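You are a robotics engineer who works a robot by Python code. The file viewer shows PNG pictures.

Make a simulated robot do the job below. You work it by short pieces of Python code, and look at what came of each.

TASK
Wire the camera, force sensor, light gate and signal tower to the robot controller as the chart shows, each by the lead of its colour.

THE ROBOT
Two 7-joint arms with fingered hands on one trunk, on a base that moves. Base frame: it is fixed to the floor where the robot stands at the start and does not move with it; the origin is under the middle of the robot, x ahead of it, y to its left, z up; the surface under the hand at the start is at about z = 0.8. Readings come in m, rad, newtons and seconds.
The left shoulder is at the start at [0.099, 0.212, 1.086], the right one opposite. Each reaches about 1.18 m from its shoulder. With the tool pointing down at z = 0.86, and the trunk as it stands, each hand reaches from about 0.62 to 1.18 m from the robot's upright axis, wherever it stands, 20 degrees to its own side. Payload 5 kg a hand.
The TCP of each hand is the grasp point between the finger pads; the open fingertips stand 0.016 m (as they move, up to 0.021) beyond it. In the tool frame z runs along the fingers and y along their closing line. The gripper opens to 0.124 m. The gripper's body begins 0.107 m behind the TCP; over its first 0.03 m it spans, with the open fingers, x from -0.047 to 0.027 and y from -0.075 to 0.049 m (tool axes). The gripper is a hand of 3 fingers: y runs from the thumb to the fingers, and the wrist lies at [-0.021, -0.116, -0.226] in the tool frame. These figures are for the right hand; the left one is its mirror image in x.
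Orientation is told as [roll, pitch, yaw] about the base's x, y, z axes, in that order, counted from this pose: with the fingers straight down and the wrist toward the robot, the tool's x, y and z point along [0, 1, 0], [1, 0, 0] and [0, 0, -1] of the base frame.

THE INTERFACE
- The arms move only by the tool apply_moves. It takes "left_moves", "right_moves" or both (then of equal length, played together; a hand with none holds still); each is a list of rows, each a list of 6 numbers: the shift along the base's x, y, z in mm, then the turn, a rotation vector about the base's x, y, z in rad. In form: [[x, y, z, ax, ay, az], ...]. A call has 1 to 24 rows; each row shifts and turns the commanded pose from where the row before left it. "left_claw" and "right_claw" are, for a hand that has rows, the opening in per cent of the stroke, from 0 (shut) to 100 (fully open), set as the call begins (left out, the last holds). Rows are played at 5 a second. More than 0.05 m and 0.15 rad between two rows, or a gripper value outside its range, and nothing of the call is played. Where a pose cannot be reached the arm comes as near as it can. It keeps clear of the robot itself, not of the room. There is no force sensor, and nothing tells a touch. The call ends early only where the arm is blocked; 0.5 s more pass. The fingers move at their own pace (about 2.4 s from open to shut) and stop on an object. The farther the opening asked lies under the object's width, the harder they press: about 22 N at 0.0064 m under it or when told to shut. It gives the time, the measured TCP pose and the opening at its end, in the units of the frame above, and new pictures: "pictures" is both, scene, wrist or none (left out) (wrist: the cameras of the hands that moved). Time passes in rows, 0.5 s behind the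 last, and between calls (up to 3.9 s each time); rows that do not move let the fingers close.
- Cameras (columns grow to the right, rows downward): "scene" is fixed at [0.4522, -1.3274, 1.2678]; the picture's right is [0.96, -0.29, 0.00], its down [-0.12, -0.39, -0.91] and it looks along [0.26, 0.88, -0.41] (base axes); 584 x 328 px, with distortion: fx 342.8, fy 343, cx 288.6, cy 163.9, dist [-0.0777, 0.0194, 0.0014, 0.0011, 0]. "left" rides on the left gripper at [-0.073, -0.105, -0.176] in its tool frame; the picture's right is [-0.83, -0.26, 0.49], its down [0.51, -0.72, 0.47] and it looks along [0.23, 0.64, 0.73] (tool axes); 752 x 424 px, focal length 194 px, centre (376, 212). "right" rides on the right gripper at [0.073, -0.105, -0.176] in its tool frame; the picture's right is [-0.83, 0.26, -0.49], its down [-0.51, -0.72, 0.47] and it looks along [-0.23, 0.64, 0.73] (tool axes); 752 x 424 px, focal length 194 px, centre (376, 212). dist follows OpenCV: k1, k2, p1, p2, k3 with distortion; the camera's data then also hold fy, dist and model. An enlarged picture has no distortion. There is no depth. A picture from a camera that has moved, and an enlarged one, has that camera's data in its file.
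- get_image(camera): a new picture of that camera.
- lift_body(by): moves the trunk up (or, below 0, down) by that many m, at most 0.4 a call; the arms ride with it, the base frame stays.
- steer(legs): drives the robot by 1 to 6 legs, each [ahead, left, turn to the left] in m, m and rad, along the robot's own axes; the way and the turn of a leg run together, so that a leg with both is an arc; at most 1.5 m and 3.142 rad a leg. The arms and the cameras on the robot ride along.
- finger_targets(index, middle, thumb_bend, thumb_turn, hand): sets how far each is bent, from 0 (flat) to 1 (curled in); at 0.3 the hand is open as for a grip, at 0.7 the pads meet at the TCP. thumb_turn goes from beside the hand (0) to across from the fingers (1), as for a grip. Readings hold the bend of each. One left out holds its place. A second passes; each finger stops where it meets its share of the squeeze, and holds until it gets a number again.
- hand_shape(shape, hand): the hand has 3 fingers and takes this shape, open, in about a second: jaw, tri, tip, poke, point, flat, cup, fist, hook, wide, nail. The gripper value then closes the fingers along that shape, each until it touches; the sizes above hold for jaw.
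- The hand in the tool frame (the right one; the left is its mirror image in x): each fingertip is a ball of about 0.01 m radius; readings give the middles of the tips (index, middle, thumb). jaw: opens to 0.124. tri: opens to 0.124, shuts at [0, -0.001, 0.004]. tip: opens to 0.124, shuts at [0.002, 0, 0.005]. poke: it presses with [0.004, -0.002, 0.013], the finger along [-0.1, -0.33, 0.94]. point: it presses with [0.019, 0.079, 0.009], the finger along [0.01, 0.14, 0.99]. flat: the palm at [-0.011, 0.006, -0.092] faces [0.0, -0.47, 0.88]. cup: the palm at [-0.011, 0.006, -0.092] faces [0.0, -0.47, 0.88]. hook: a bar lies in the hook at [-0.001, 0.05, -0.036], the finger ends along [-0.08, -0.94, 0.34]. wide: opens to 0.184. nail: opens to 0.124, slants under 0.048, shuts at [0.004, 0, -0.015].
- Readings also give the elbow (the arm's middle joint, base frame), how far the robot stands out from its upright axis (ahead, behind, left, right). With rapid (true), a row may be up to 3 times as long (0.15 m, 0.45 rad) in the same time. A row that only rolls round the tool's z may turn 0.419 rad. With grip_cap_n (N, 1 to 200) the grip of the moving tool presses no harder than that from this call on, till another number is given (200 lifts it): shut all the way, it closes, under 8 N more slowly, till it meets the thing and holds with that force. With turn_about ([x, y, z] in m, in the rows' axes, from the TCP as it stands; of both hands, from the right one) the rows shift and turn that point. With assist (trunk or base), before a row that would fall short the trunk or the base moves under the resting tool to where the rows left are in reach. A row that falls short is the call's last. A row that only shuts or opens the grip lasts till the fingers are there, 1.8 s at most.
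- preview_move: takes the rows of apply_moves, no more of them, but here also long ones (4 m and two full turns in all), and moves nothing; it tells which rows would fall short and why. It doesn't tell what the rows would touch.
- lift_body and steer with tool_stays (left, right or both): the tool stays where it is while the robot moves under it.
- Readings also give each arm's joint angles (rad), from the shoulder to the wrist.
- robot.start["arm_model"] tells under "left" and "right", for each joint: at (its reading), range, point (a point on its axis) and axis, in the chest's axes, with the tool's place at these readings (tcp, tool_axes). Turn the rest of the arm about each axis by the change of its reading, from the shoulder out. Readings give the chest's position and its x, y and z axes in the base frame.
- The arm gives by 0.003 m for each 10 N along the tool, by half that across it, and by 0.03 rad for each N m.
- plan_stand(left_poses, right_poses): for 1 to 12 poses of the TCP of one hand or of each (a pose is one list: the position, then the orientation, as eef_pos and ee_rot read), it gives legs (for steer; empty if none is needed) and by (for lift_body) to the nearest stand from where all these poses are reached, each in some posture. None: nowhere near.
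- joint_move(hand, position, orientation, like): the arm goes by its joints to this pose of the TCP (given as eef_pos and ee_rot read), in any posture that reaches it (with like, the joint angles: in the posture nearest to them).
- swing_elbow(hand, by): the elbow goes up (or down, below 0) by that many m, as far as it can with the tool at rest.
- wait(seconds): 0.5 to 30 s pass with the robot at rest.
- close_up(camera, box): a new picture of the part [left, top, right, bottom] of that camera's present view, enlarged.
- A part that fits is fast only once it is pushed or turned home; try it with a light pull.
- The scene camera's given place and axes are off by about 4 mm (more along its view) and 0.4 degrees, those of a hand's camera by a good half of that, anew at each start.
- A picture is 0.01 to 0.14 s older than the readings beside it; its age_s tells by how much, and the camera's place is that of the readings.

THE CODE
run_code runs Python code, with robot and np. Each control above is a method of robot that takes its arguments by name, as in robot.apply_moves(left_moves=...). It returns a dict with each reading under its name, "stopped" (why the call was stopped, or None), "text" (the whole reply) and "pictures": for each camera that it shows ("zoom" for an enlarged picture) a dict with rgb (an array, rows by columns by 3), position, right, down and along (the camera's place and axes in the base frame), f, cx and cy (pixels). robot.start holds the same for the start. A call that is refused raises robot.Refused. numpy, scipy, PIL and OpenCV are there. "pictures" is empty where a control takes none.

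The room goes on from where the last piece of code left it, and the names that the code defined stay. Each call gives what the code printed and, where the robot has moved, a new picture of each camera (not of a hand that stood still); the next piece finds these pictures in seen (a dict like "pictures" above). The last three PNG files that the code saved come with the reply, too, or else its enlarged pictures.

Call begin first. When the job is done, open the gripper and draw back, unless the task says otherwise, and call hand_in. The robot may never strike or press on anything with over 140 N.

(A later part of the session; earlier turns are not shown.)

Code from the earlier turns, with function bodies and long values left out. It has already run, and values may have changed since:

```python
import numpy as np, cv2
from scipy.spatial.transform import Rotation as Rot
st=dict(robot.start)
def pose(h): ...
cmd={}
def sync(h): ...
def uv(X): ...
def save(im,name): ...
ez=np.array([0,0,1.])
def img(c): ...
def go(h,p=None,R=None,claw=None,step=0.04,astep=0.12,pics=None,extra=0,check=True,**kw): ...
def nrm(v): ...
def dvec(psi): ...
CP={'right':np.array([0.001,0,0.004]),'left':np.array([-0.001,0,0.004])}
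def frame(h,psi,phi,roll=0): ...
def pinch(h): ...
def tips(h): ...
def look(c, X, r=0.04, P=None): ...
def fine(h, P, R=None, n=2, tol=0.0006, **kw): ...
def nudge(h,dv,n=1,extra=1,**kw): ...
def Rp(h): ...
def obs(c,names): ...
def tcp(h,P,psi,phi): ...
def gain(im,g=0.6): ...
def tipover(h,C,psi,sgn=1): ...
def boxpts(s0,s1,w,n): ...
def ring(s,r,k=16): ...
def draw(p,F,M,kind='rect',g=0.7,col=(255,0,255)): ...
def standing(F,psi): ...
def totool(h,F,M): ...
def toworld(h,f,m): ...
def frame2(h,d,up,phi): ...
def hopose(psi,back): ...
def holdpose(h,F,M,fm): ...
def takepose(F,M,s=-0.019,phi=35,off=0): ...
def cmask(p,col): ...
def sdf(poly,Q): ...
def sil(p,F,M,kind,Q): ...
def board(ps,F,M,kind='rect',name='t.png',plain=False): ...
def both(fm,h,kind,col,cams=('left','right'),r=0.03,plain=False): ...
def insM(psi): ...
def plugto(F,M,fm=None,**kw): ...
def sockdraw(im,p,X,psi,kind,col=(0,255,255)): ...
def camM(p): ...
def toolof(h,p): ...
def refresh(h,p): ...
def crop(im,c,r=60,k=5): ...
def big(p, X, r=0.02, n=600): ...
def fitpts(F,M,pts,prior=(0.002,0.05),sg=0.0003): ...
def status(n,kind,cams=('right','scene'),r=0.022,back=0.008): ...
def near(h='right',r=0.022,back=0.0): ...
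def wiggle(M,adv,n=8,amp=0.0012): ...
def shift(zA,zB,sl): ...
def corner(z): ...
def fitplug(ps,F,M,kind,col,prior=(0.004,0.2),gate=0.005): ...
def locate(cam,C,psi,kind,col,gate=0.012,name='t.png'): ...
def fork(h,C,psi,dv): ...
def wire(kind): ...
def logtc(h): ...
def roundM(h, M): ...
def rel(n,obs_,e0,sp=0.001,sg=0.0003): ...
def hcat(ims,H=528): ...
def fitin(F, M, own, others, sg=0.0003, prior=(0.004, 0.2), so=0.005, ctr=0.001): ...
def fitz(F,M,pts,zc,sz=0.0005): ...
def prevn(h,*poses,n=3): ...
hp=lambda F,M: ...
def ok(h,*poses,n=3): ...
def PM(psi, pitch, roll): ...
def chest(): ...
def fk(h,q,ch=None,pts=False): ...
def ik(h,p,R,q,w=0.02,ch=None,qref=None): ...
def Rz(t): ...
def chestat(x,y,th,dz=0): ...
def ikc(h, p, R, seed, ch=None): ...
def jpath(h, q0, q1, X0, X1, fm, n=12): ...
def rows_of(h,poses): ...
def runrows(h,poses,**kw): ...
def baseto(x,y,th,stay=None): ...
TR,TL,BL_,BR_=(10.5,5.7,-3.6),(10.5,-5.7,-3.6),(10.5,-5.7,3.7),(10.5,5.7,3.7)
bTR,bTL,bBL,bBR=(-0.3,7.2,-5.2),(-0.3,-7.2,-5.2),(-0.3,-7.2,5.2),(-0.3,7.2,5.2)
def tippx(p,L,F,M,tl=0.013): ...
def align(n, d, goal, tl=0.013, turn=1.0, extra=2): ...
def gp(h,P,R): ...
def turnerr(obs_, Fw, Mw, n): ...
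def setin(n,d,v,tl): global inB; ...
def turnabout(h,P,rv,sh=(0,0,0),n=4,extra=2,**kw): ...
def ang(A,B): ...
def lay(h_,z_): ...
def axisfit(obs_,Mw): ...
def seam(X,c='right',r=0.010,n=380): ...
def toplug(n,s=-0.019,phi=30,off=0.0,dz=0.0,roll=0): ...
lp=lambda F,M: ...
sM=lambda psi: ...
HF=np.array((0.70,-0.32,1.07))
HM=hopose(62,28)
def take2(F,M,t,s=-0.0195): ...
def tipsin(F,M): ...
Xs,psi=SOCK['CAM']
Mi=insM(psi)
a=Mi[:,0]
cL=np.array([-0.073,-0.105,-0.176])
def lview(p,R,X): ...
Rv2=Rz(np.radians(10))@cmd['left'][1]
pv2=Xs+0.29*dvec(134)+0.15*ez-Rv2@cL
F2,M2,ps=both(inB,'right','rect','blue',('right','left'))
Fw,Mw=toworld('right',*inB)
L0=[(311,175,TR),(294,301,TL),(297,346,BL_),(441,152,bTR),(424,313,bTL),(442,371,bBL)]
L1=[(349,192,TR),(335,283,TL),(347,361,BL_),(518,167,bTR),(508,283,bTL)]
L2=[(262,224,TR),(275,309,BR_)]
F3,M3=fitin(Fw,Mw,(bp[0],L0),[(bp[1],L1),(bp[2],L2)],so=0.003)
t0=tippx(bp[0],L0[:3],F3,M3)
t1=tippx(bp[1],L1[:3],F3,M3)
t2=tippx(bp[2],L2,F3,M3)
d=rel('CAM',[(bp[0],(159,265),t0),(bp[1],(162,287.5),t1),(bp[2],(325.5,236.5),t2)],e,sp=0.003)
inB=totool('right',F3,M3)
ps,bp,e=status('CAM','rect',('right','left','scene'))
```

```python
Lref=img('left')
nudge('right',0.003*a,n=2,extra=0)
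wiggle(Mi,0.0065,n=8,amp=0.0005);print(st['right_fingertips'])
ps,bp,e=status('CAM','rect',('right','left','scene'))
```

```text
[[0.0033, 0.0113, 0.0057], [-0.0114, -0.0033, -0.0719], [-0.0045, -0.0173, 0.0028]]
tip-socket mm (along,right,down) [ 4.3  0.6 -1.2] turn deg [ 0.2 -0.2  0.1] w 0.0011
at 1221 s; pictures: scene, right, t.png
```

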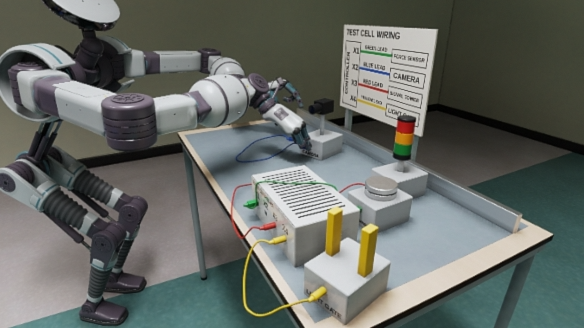

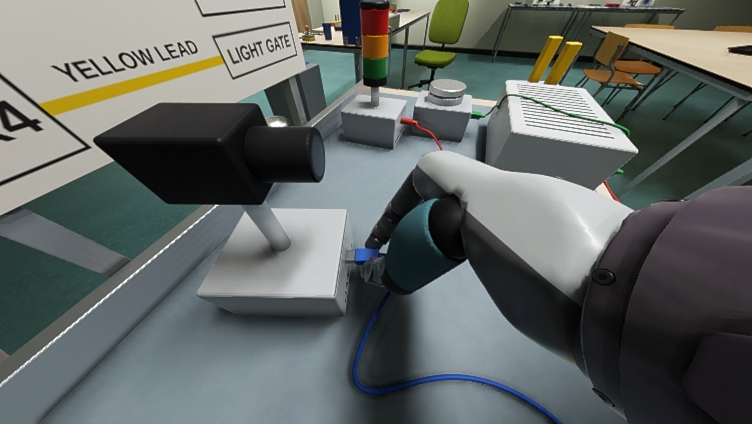

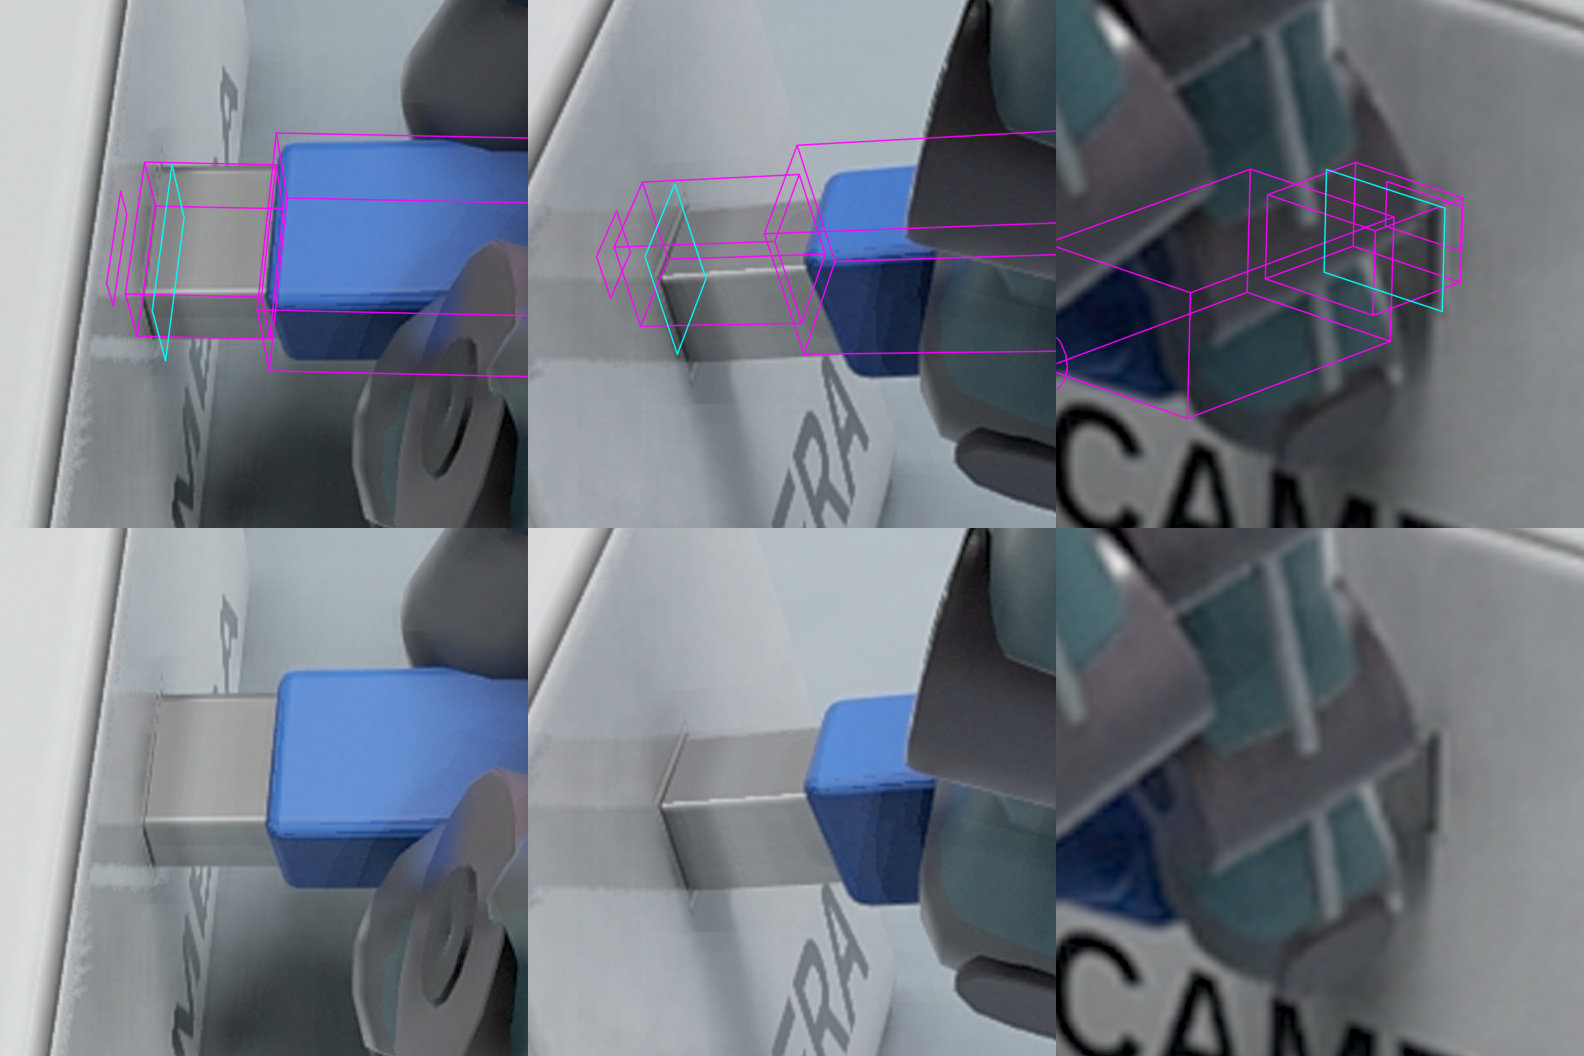

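```python
wiggle(Mi,0.004,n=8,amp=0.0006);print(st['right_fingertips'])
nudge('right',(0,0,0),extra=2,right_claw=0,grip_cap_n=17);print(st['right_fingertips'])
wiggle(Mi,0.003,n=8,amp=0.0006);print(st['right_fingertips'])
ps,bp,e=status('CAM','rect',('right','left','scene'))
```

```text
[[0.003, 0.012, 0.006], [-0.0114, -0.0033, -0.0719], [-0.0045, -0.0173, 0.0028]]
[[0.0033, 0.0091, 0.0064], [-0.0114, -0.0033, -0.0719], [-0.0069, -0.0176, 0.0037]]
[[0.005, 0.0094, 0.0057], [-0.0114, -0.0033, -0.0719], [-0.0055, -0.0175, 0.004]]
tip-socket mm (along,right,down) [10.4 -0.5 -1.6] turn deg [ 0.2 -0.2  0.1] w 0.0003
at 1226 s; pictures: scene, right, t.png
```

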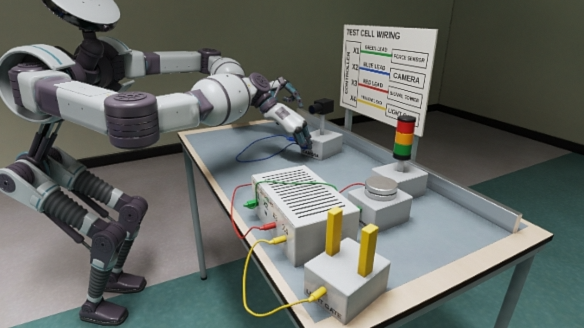

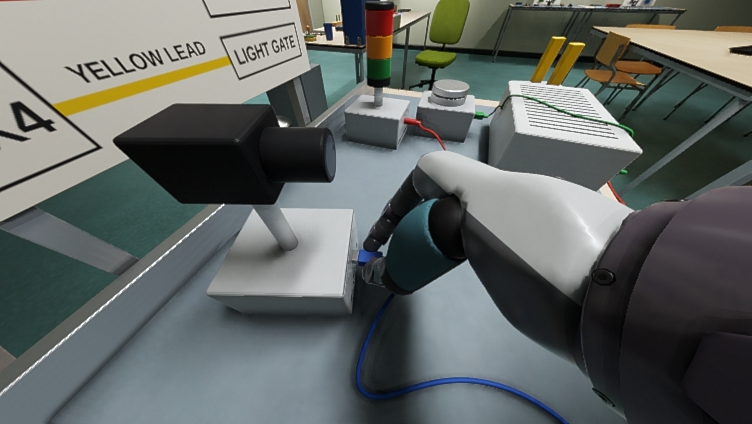

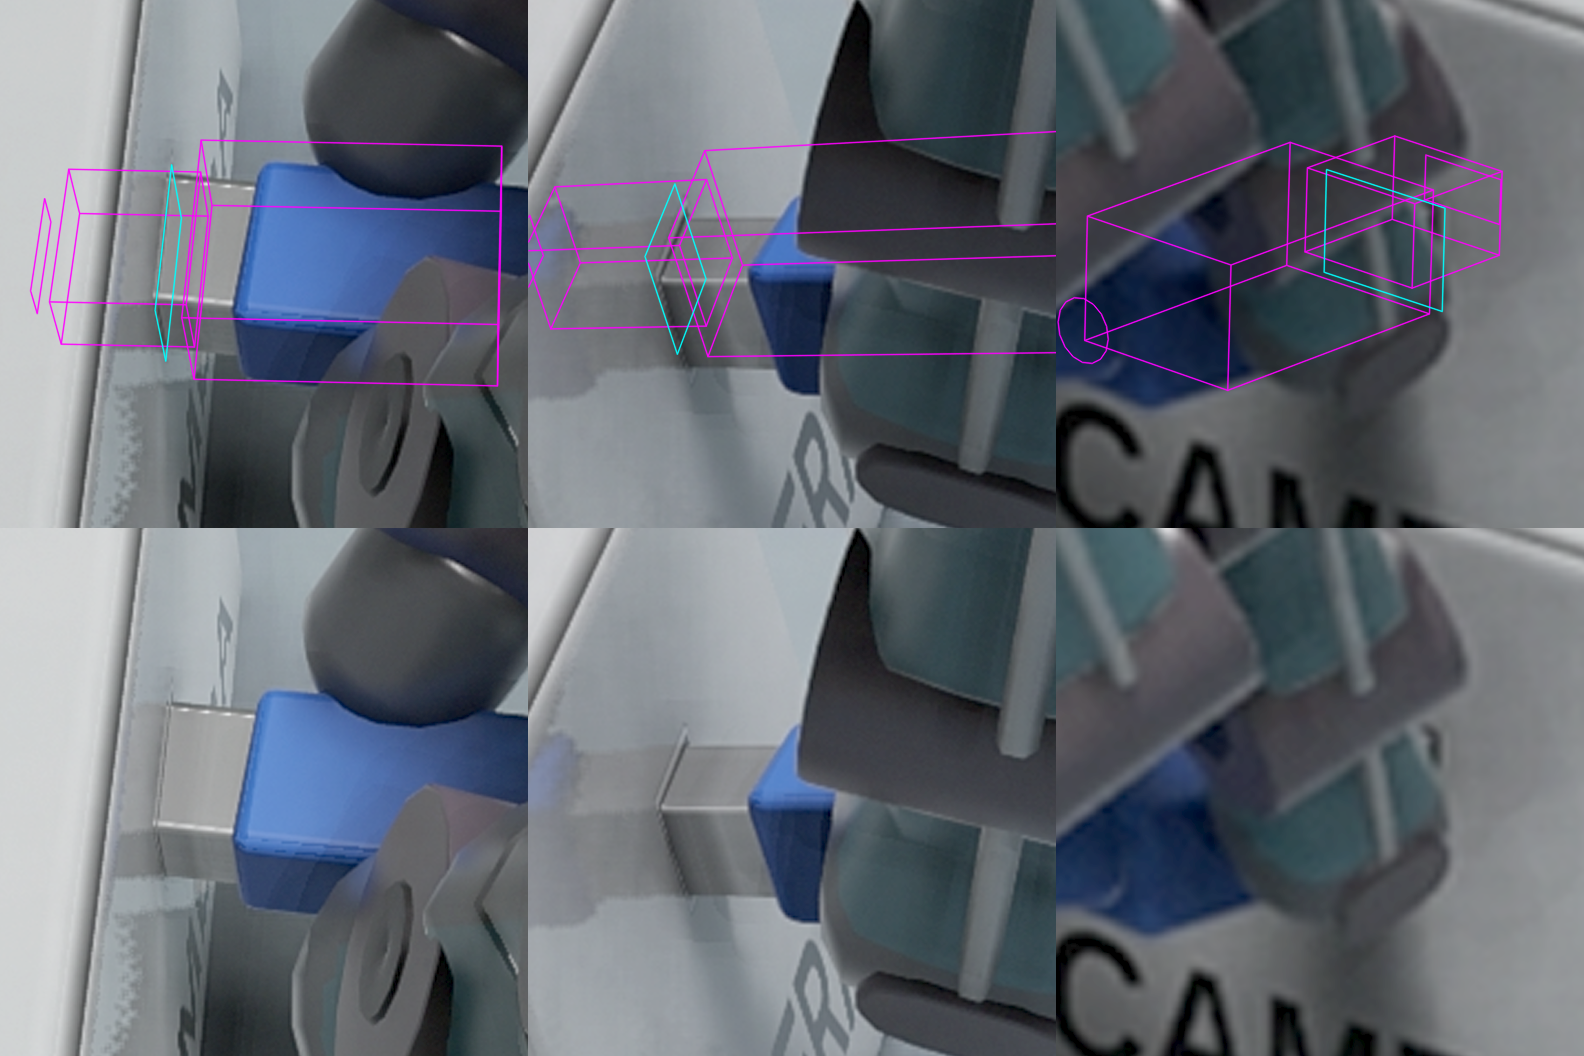

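```python
nudge('right',-0.001*a,extra=0)
nudge('right',(0,0,0),extra=4,right_claw=20);print(st['right_fingertips'],st['right_gripper_width'])
P,R=toplug('CAM',s=-0.028,phi=35)
print(np.degrees(Rot.from_matrix(R@pose('right')[1].T).as_rotvec()).round(1),(P-pinch('right'))@Mi*1000)
fine('right',P,R,step=0.004)
print((tips('right')[[0,2]]-Xs)@Mi*1000)
ps,bp,e=status('CAM','rect',('right','left','scene'),r=0.028,back=0.015)
```

```text
[[0.0023, 0.0232, 0.0044], [-0.0129, -0.0035, -0.0575], [-0.001, -0.024, 0.0032]] 0.0261
[-0.7 -5.2  8.7] [-5.7837 -2.2338  5.1532]
right pinch [ 0.8212 -0.2836  0.8451] err mm [0.3 0.7 0.5]
[[-28.323   22.7221  -1.4268]
 [-27.2713 -24.5575   0.4981]]
tip-socket mm (along,right,down) [ 2.7 -8.3  1.1] turn deg [-2.9  4.2 -8.6] w 0.0261
at 1231 s; pictures: scene, right, t.png
```

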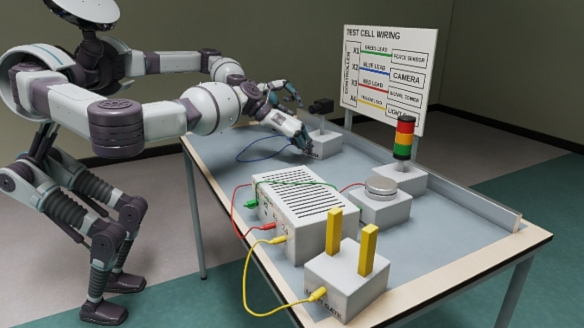

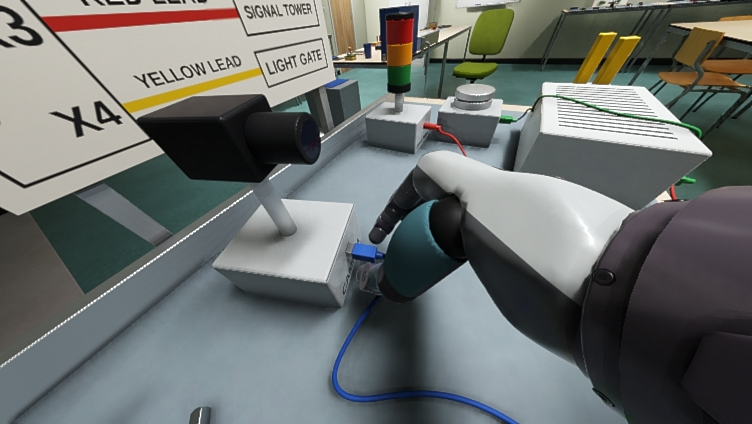

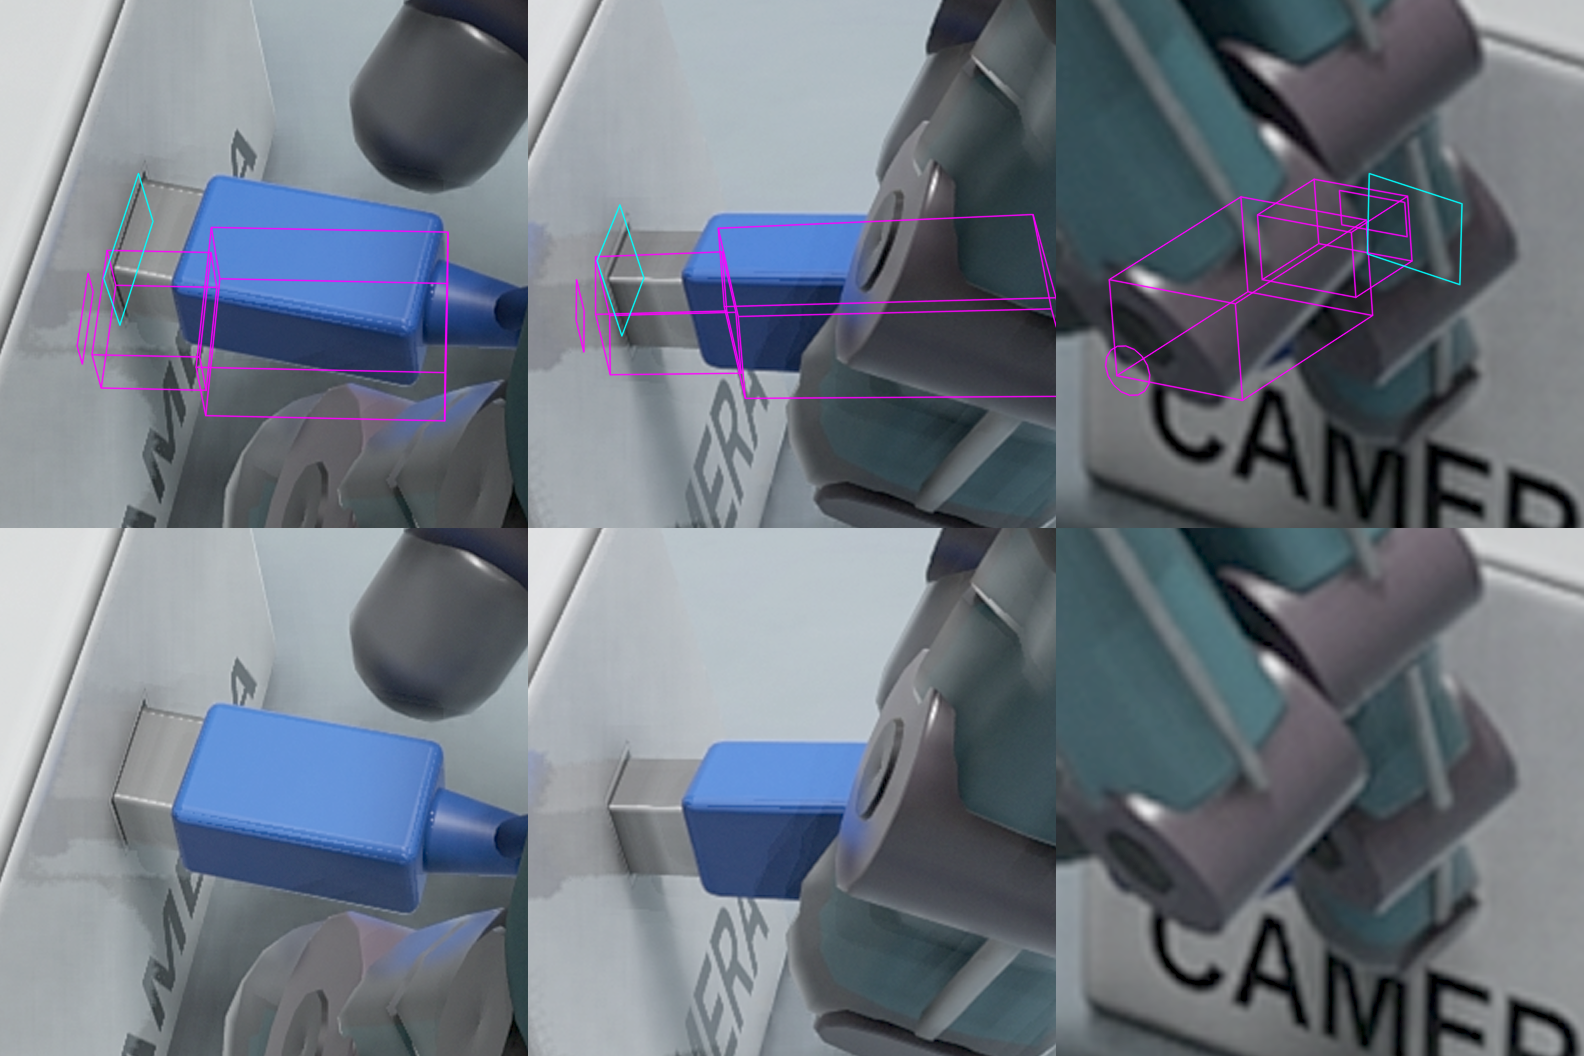

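```python
nudge('right',0.0015*a-0.001*ez,extra=1)
nudge('right',(0,0,0),extra=6,right_claw=0,grip_cap_n=20);print((tips('right')[[0,2]]-Xs)@Mi*1000)
wiggle(Mi,0.005,n=8,amp=0.0007);print((tips('right')[[0,2]]-Xs)@Mi*1000)
wiggle(Mi,0.004,n=8,amp=0.0007);print((tips('right')[[0,2]]-Xs)@Mi*1000)
def views(X,cams=('right','left'),r=0.022,n=600):
    ps=[look(c,X,r*1.2) for c in cams];bp=[big(p,X,r,n) for p in ps]
    save(np.hstack([gain(p['rgb'],0.7) for p in bp]),'t.png');return bp
bp=views(Xs-0.008*a)
```

```text
[[-24.105   11.1754  -0.7727]
 [-27.5104 -18.0514   0.7433]]
[[-22.5368  13.0577   0.5747]
 [-26.4808 -16.7365   1.8439]]
[[-22.8534  13.8953   0.6531]
 [-26.8578 -15.8886   1.9741]]
at 1238 s; pictures: scene, right, t.png
```

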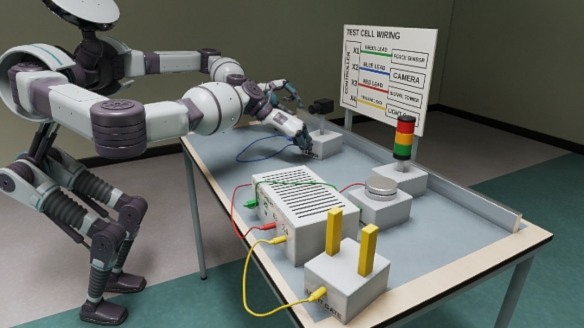

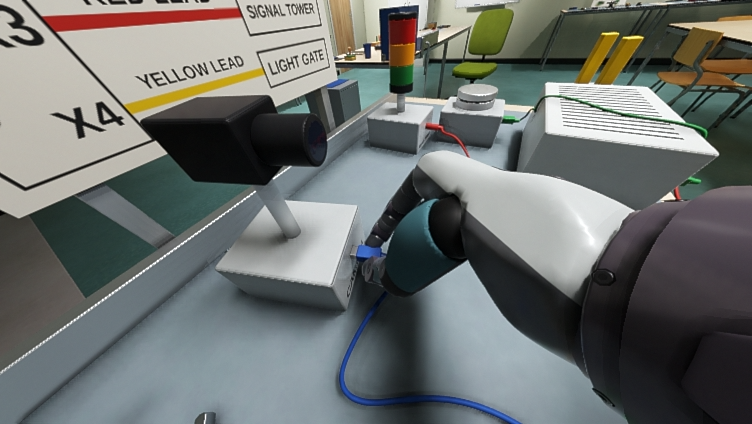

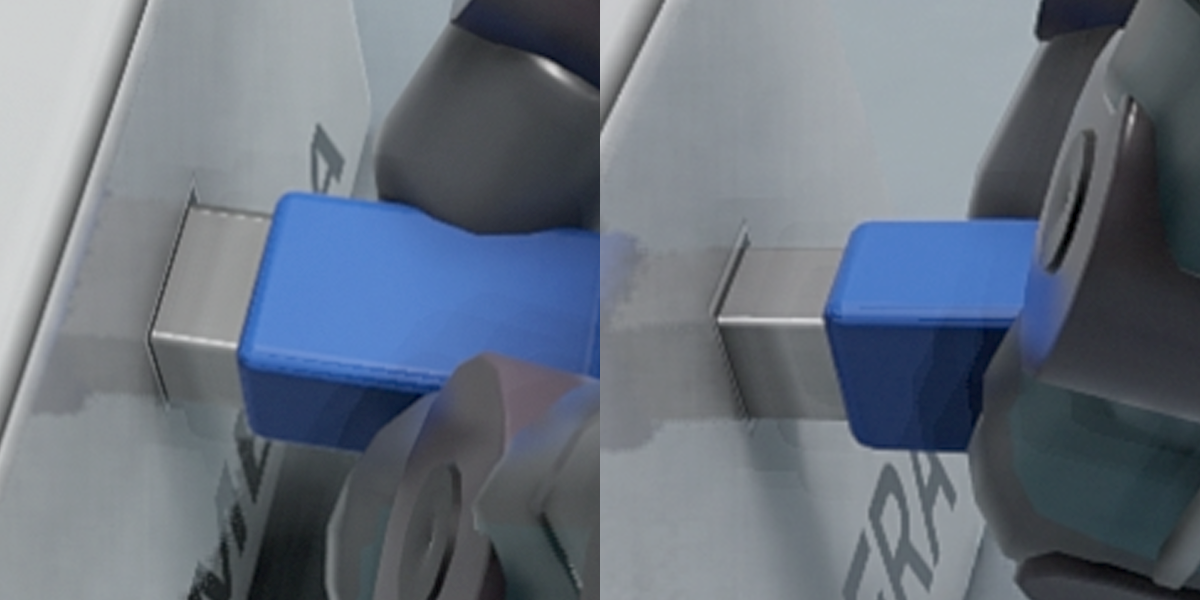

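```python
print('cmd-meas',(cmd['right'][0]-pose('right')[0])@Mi*1000,np.degrees(Rot.from_matrix(cmd['right'][1].T@pose('right')[1]).as_rotvec()).round(2), np.degrees(Rot.from_matrix(pose('right')[1]@cmd['right'][1].T).as_rotvec())@Mi)
Xn=Xs+0.002*a
save(np.hstack([draw(p,Xn-0.0065*a,Mi,'rect') for p in bp]),'t1.png')
L1=img('left')
A=look('left',Xs+0.05*a,0.09,P=L1)
def crop(P,X,r,n=600): return big(P,X,r,n)['rgb']
save(np.hstack([crop(Lref,Xs+0.05*a,0.09),crop(L1,Xs+0.05*a,0.09),np.clip(128+2*(crop(L1,Xs+0.05*a,0.09).astype(int)-crop(Lref,Xs+0.05*a,0.09)),0,255).astype(np.uint8)]),'t2.png')
```

```text
cmd-meas [ 6.1274 -0.4493  0.8009] [-0.01  0.22 -0.04] [-0.0555  0.2101 -0.0302]
at 1238 s; pictures: t1.png, t2.png
```

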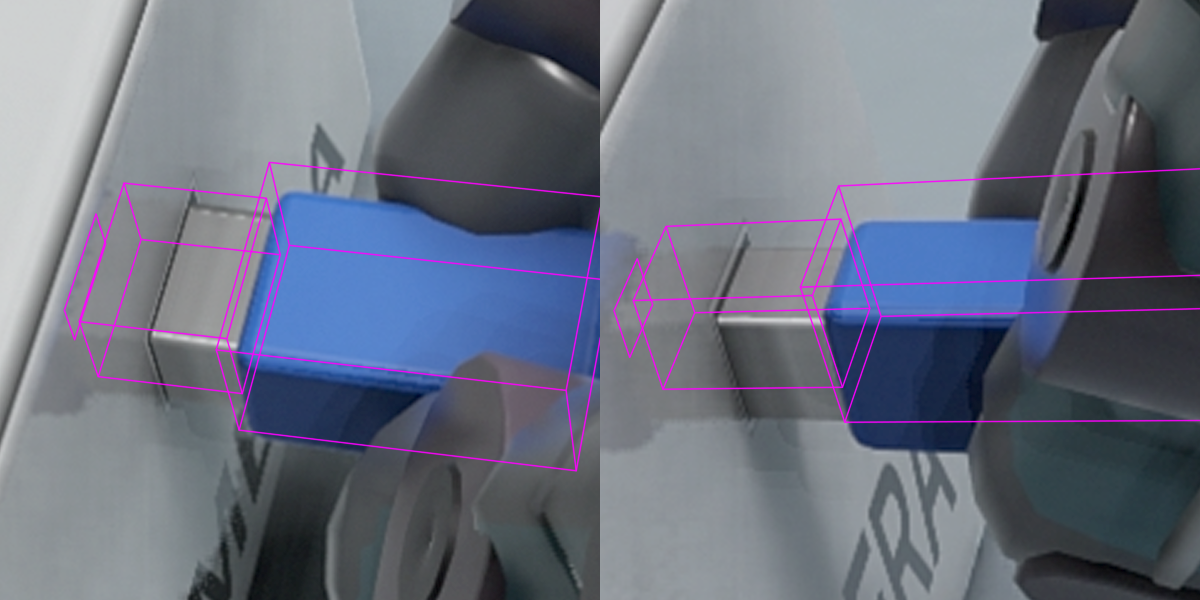

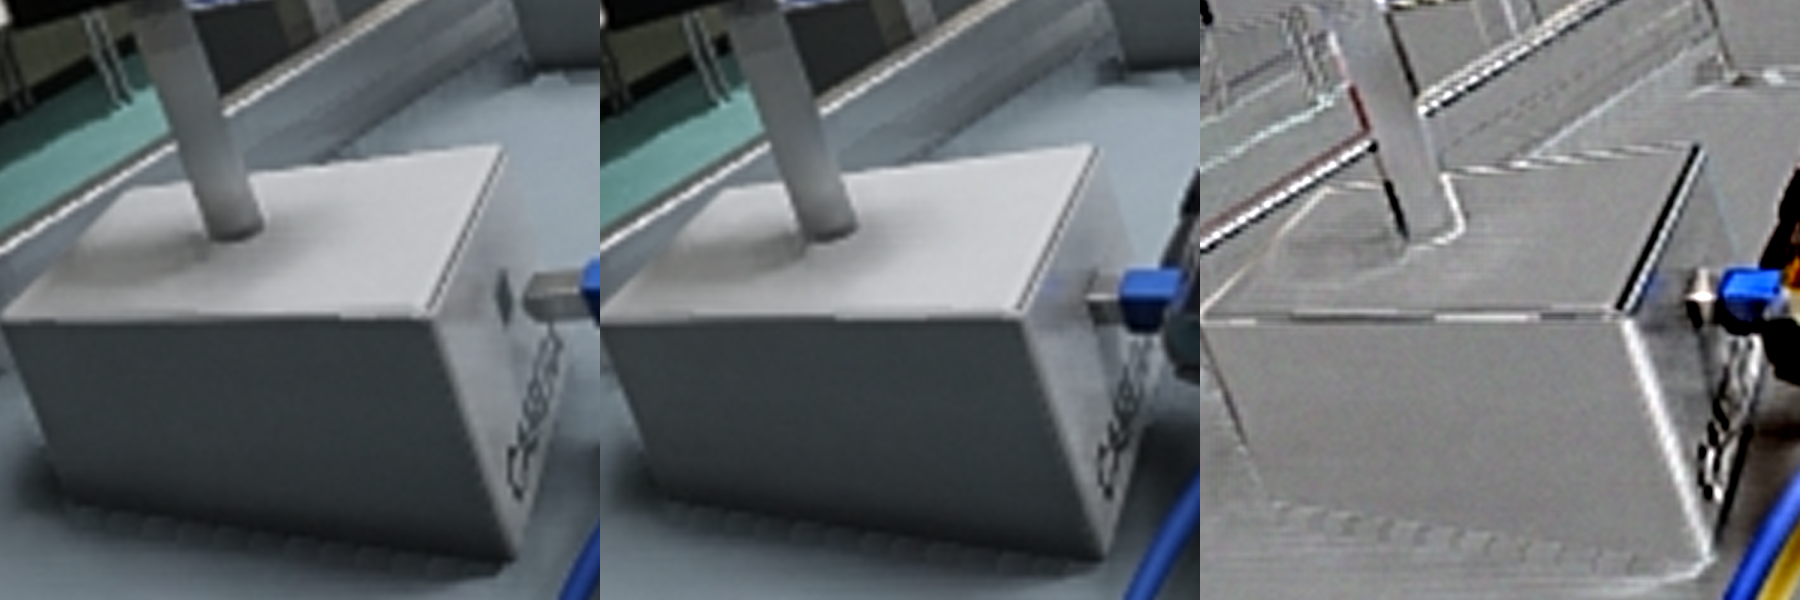

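```python
def rep():
    print('tips',((tips('right')[[0,2]]-Xs)@Mi*1000).round(1).tolist(),'lag',((cmd['right'][0]-pose('right')[0])@Mi*1000).round(1))
nudge('right',0.001*ez+0.0005*Mi[:,1],extra=2,right_claw=0,grip_cap_n=25);rep()
wiggle(Mi,0.002,n=12,amp=0.001);rep()
wiggle(Mi,0.002,n=12,amp=0.001);rep()
bp=views(Xs-0.008*a)
```

```text
tips [[-19.9, 12.3, -0.7], [-25.2, -16.1, 0.9]] lag [4.4 0.3 0.9]
tips [[-17.7, 11.6, -0.6], [-21.9, -16.6, 1.5]] lag [4.3 0.9 0.8]
tips [[-15.4, 12.0, -1.3], [-19.6, -16.3, 0.8]] lag [3.9 0.6 1.5]
at 1244 s; pictures: scene, right, t.png
```

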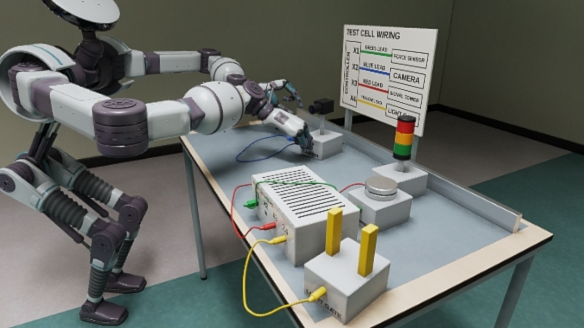

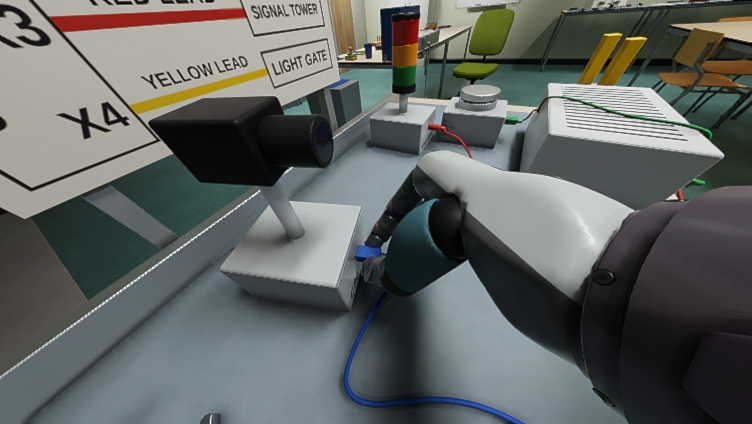

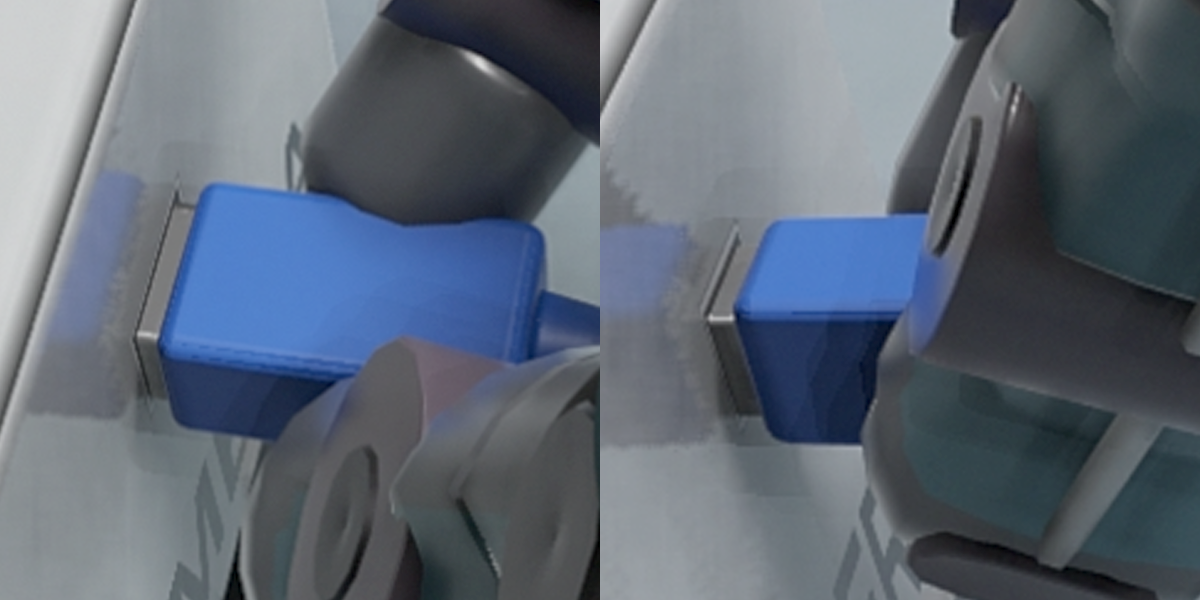

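```python
wiggle(Mi,0.002,n=12,amp=0.001);rep()
wiggle(Mi,0.002,n=12,amp=0.001);rep()
bp=views(Xs-0.008*a)
```

```text
tips [[-13.3, 15.3, -1.0], [-17.1, -14.7, 0.8]] lag [ 3.5 -1.1  1.5]
tips [[-12.1, 13.4, -1.1], [-15.4, -15.9, -0.5]] lag [4.4 0.8 1.6]
at 1250 s; pictures: scene, t.png
```

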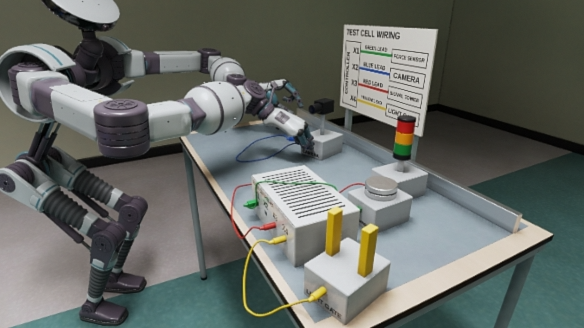

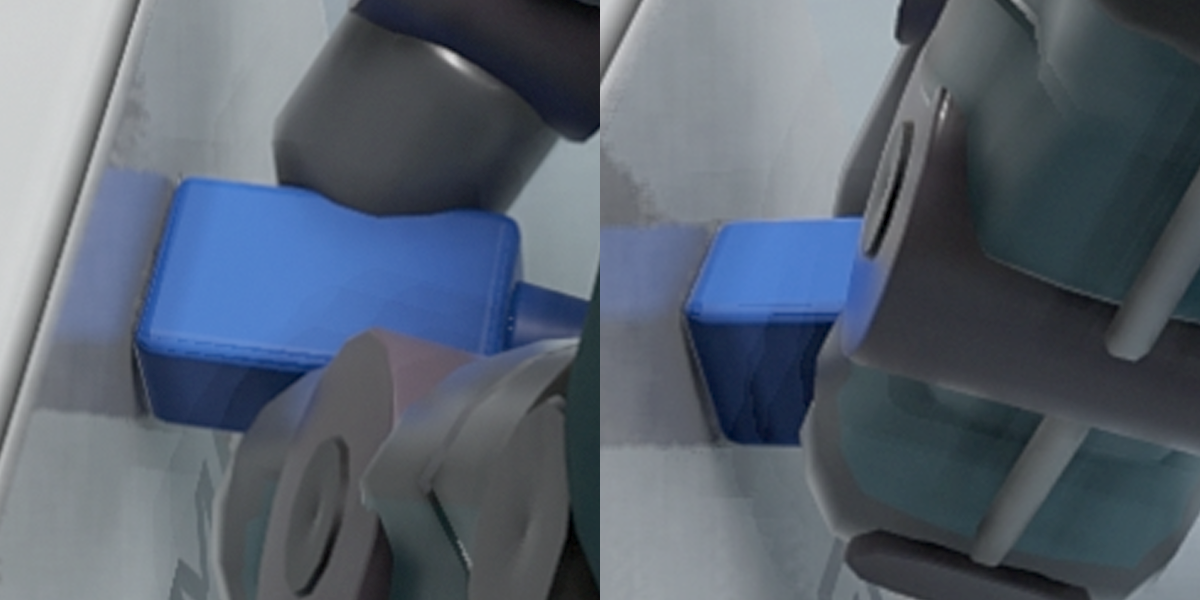

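```python
s0=[seam(Xs+0.003*a,c) for c in ('right','left')]
wiggle(Mi,0.002,n=12,amp=0.0008);rep()
s1=[seam(Xs+0.003*a,c) for c in ('right','left')]
save(np.vstack([np.hstack(s0),np.hstack(s1)]),'t.png')
```

```text
tips [[-10.7, 12.3, -0.8], [-14.0, -17.1, -0.2]] lag [5.  2.  1.3]
at 1253 s; pictures: scene, t.png
```

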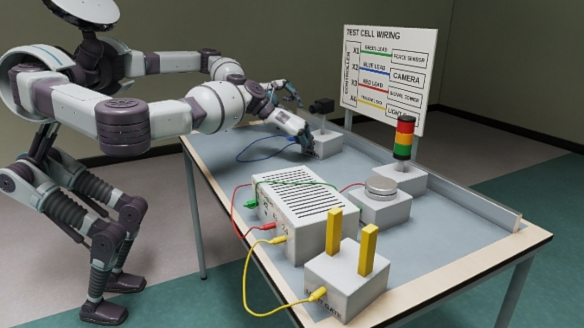

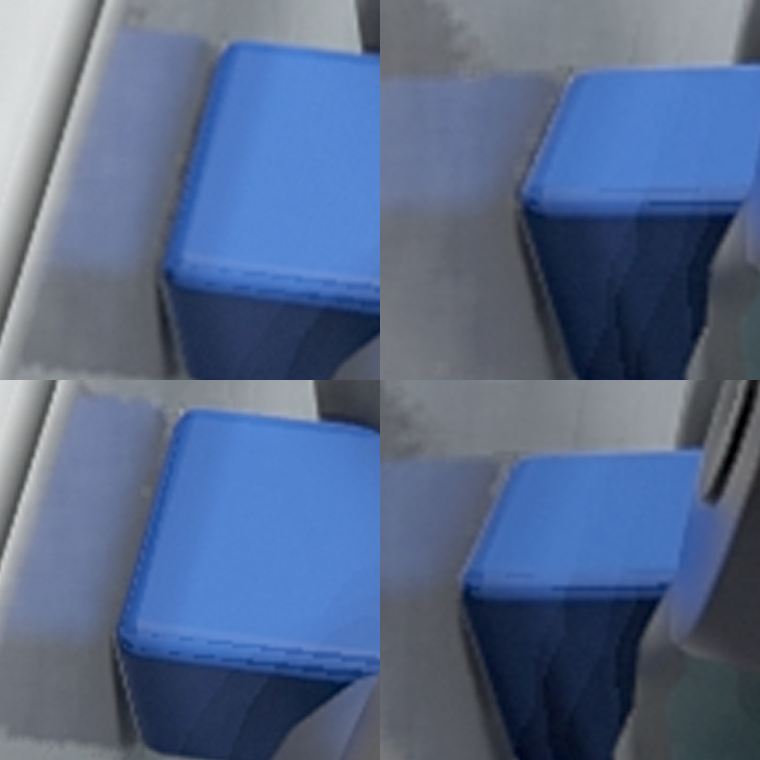

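```python
nudge('right',-0.0012*ez,extra=1)
wiggle(Mi,0.0005,n=12,amp=0.0006);rep()
s0=[seam(Xs+0.005*a,c) for c in ('right','left')]
nudge('right',-0.002*a,extra=0)
nudge('right',(0,0,0),extra=4,right_claw=20);rep()
nudge('right',-0.008*a,extra=1);rep()
s1=[seam(Xs+0.005*a,c) for c in ('right','left')]
save(np.vstack([np.hstack(s0),np.hstack(s1)]),'t.png')
z=look('left',Xs-0.04*a,0.07);save(gain(z['rgb'],0.7),'t2.png')
```

```text
tips [[-10.7, 12.2, -0.4], [-14.0, -17.2, 0.2]] lag [5.4 2.1 2.1]
tips [[-9.2, 20.8, 1.0], [-6.7, -26.9, 0.4]] lag [-1.   2.9  0.6]
tips [[-18.6, 23.0, 1.1], [-16.0, -24.8, 0.5]] lag [0.3 0.8 0.5]
at 1260 s; pictures: scene, right, t.png, t2.png
```

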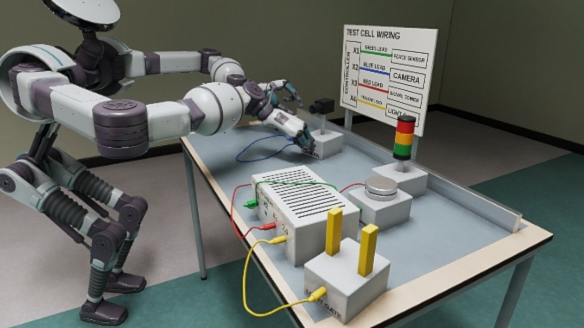

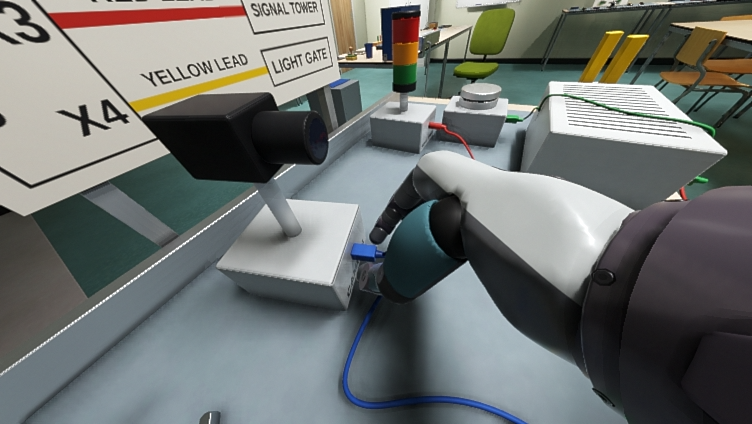

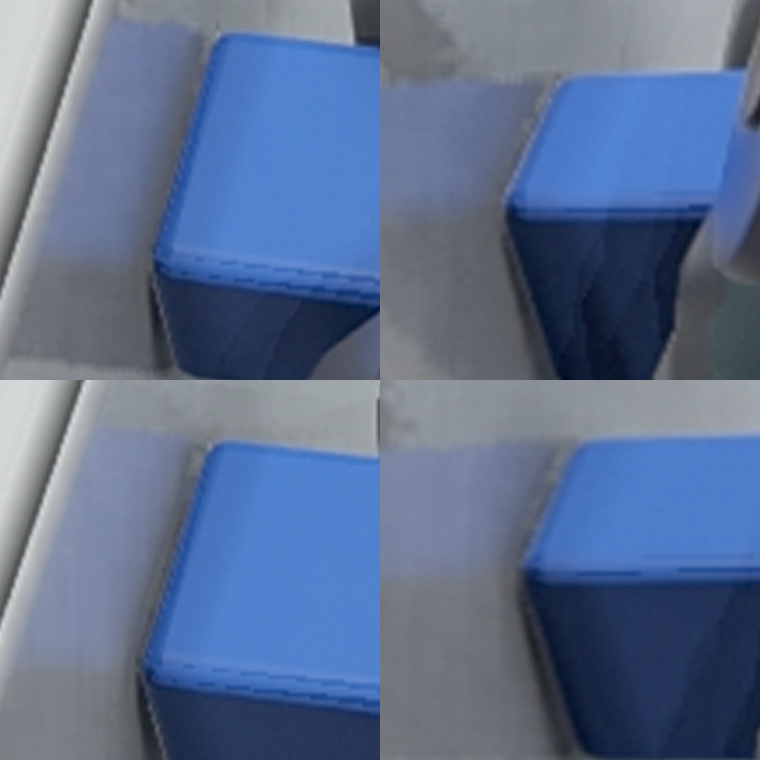

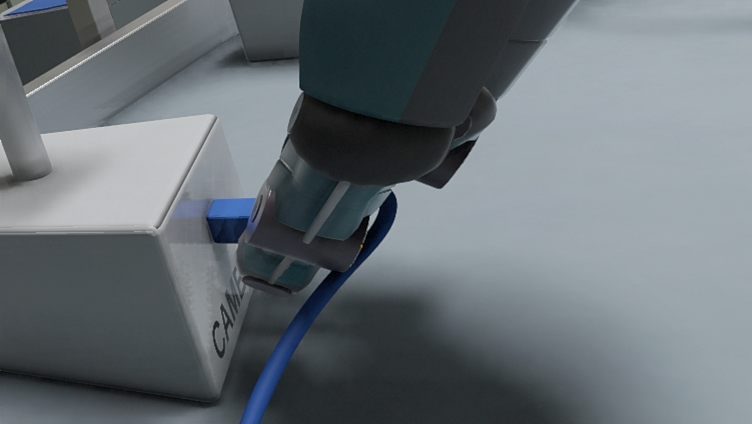

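```python
sync('right');Rr=cmd['right'][1]
nudge('right',0.025*ez-0.004*a,n=3,extra=0)
nudge('right',-0.05*Rr[:,2],n=3,extra=1)
z=look('left',Xs-0.04*a,0.07);save(gain(z['rgb'],0.7),'t2.png')
nudge('right',-0.04*a+0.08*ez-0.05*dvec(118),n=3,extra=1)
print(pose('right')[0],np.round(st['right_joint angles'],2))
Cb,psib,Fb,Mb=locate('left',(0.8357,-0.0856,0.808),-39,'rect','blue')
```

```text
[ 0.7857 -0.3568  0.9918] [ 2.23  0.78 -1.44  1.8   0.8  -1.38  2.07]
fit shift mm (axis,wide,narrow) [-5.1  0.   3.1] turn deg [-0. -9.  0.]
fit shift mm (axis,wide,narrow) [-0.1  0.   0.1] turn deg [-0.   0.3  0. ]
centre [ 0.8297 -0.0848  0.808 ] psi -47.7
at 1263 s; pictures: scene, right, t2.png, t.png
```

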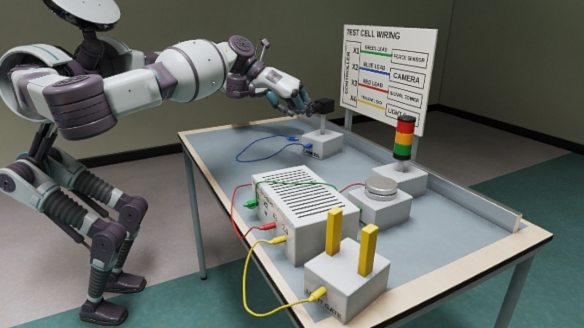

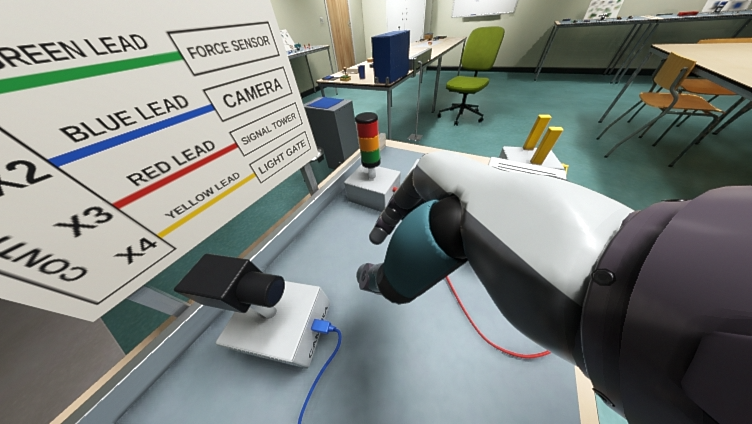

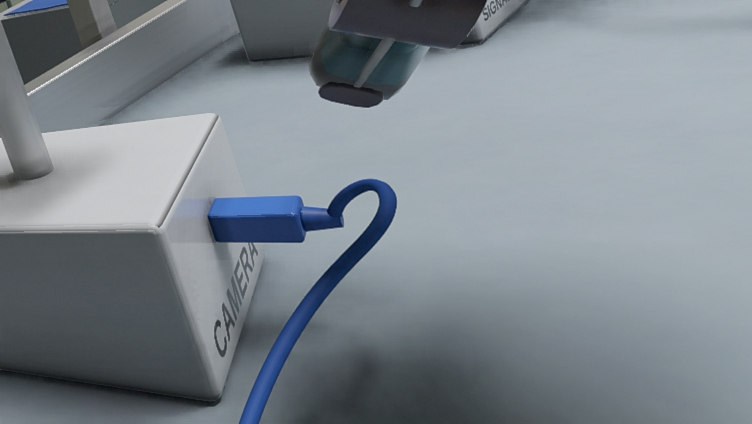

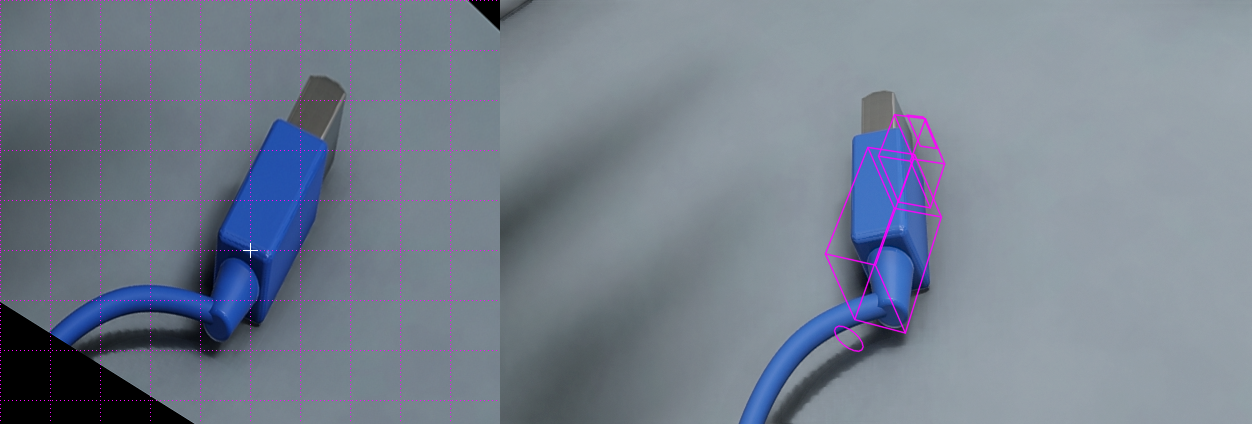

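```python
Cb,psib,Fb,Mb=locate('left',(0.840,-0.089,0.808),-27,'rect','blue')
ql=np.array(st['left_joint angles']);print(ql.round(2))
for phi in (10,16,24):
    R=frame('left',psib+180,phi);P=np.array([*(Fb-0.004*Mb[:,0])[:2],0.8135]);p=P-R@CP['left']
    x,er,mg=ikc('left',p,R,ql);PP=fk('left',x,pts=True)[2]
    print(phi,x.round(2),round(er,3),round(mg,2),'elbow',PP[3].round(3),'wrist',PP[5].round(3),PP[6].round(3),'cam',(p+R@cL).round(3),'uv cam',uv(p+R@cL).round(3),'uv wrist',uv(PP[6]).round(3))
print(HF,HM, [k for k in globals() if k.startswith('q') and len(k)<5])
```

```text
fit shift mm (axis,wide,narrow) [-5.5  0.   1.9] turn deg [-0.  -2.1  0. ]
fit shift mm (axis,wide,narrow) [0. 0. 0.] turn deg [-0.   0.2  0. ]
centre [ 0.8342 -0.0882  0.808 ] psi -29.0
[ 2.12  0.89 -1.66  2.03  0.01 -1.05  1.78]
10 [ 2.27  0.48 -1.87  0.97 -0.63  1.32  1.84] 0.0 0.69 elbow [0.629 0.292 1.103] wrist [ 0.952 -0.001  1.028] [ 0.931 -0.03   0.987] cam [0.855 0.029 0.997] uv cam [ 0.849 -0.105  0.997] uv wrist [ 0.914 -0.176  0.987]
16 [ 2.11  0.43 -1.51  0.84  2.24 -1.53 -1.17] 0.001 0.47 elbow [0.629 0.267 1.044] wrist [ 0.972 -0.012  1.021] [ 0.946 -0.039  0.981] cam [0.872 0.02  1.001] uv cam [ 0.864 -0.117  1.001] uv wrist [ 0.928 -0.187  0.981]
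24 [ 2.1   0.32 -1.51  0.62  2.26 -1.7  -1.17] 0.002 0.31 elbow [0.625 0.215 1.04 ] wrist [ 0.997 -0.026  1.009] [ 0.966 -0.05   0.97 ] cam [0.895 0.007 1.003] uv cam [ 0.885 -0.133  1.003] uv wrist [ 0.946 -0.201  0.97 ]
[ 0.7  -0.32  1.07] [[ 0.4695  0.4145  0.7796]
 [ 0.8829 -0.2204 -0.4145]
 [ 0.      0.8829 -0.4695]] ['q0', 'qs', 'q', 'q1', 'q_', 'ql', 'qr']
at 1263 s; pictures: t.png
```

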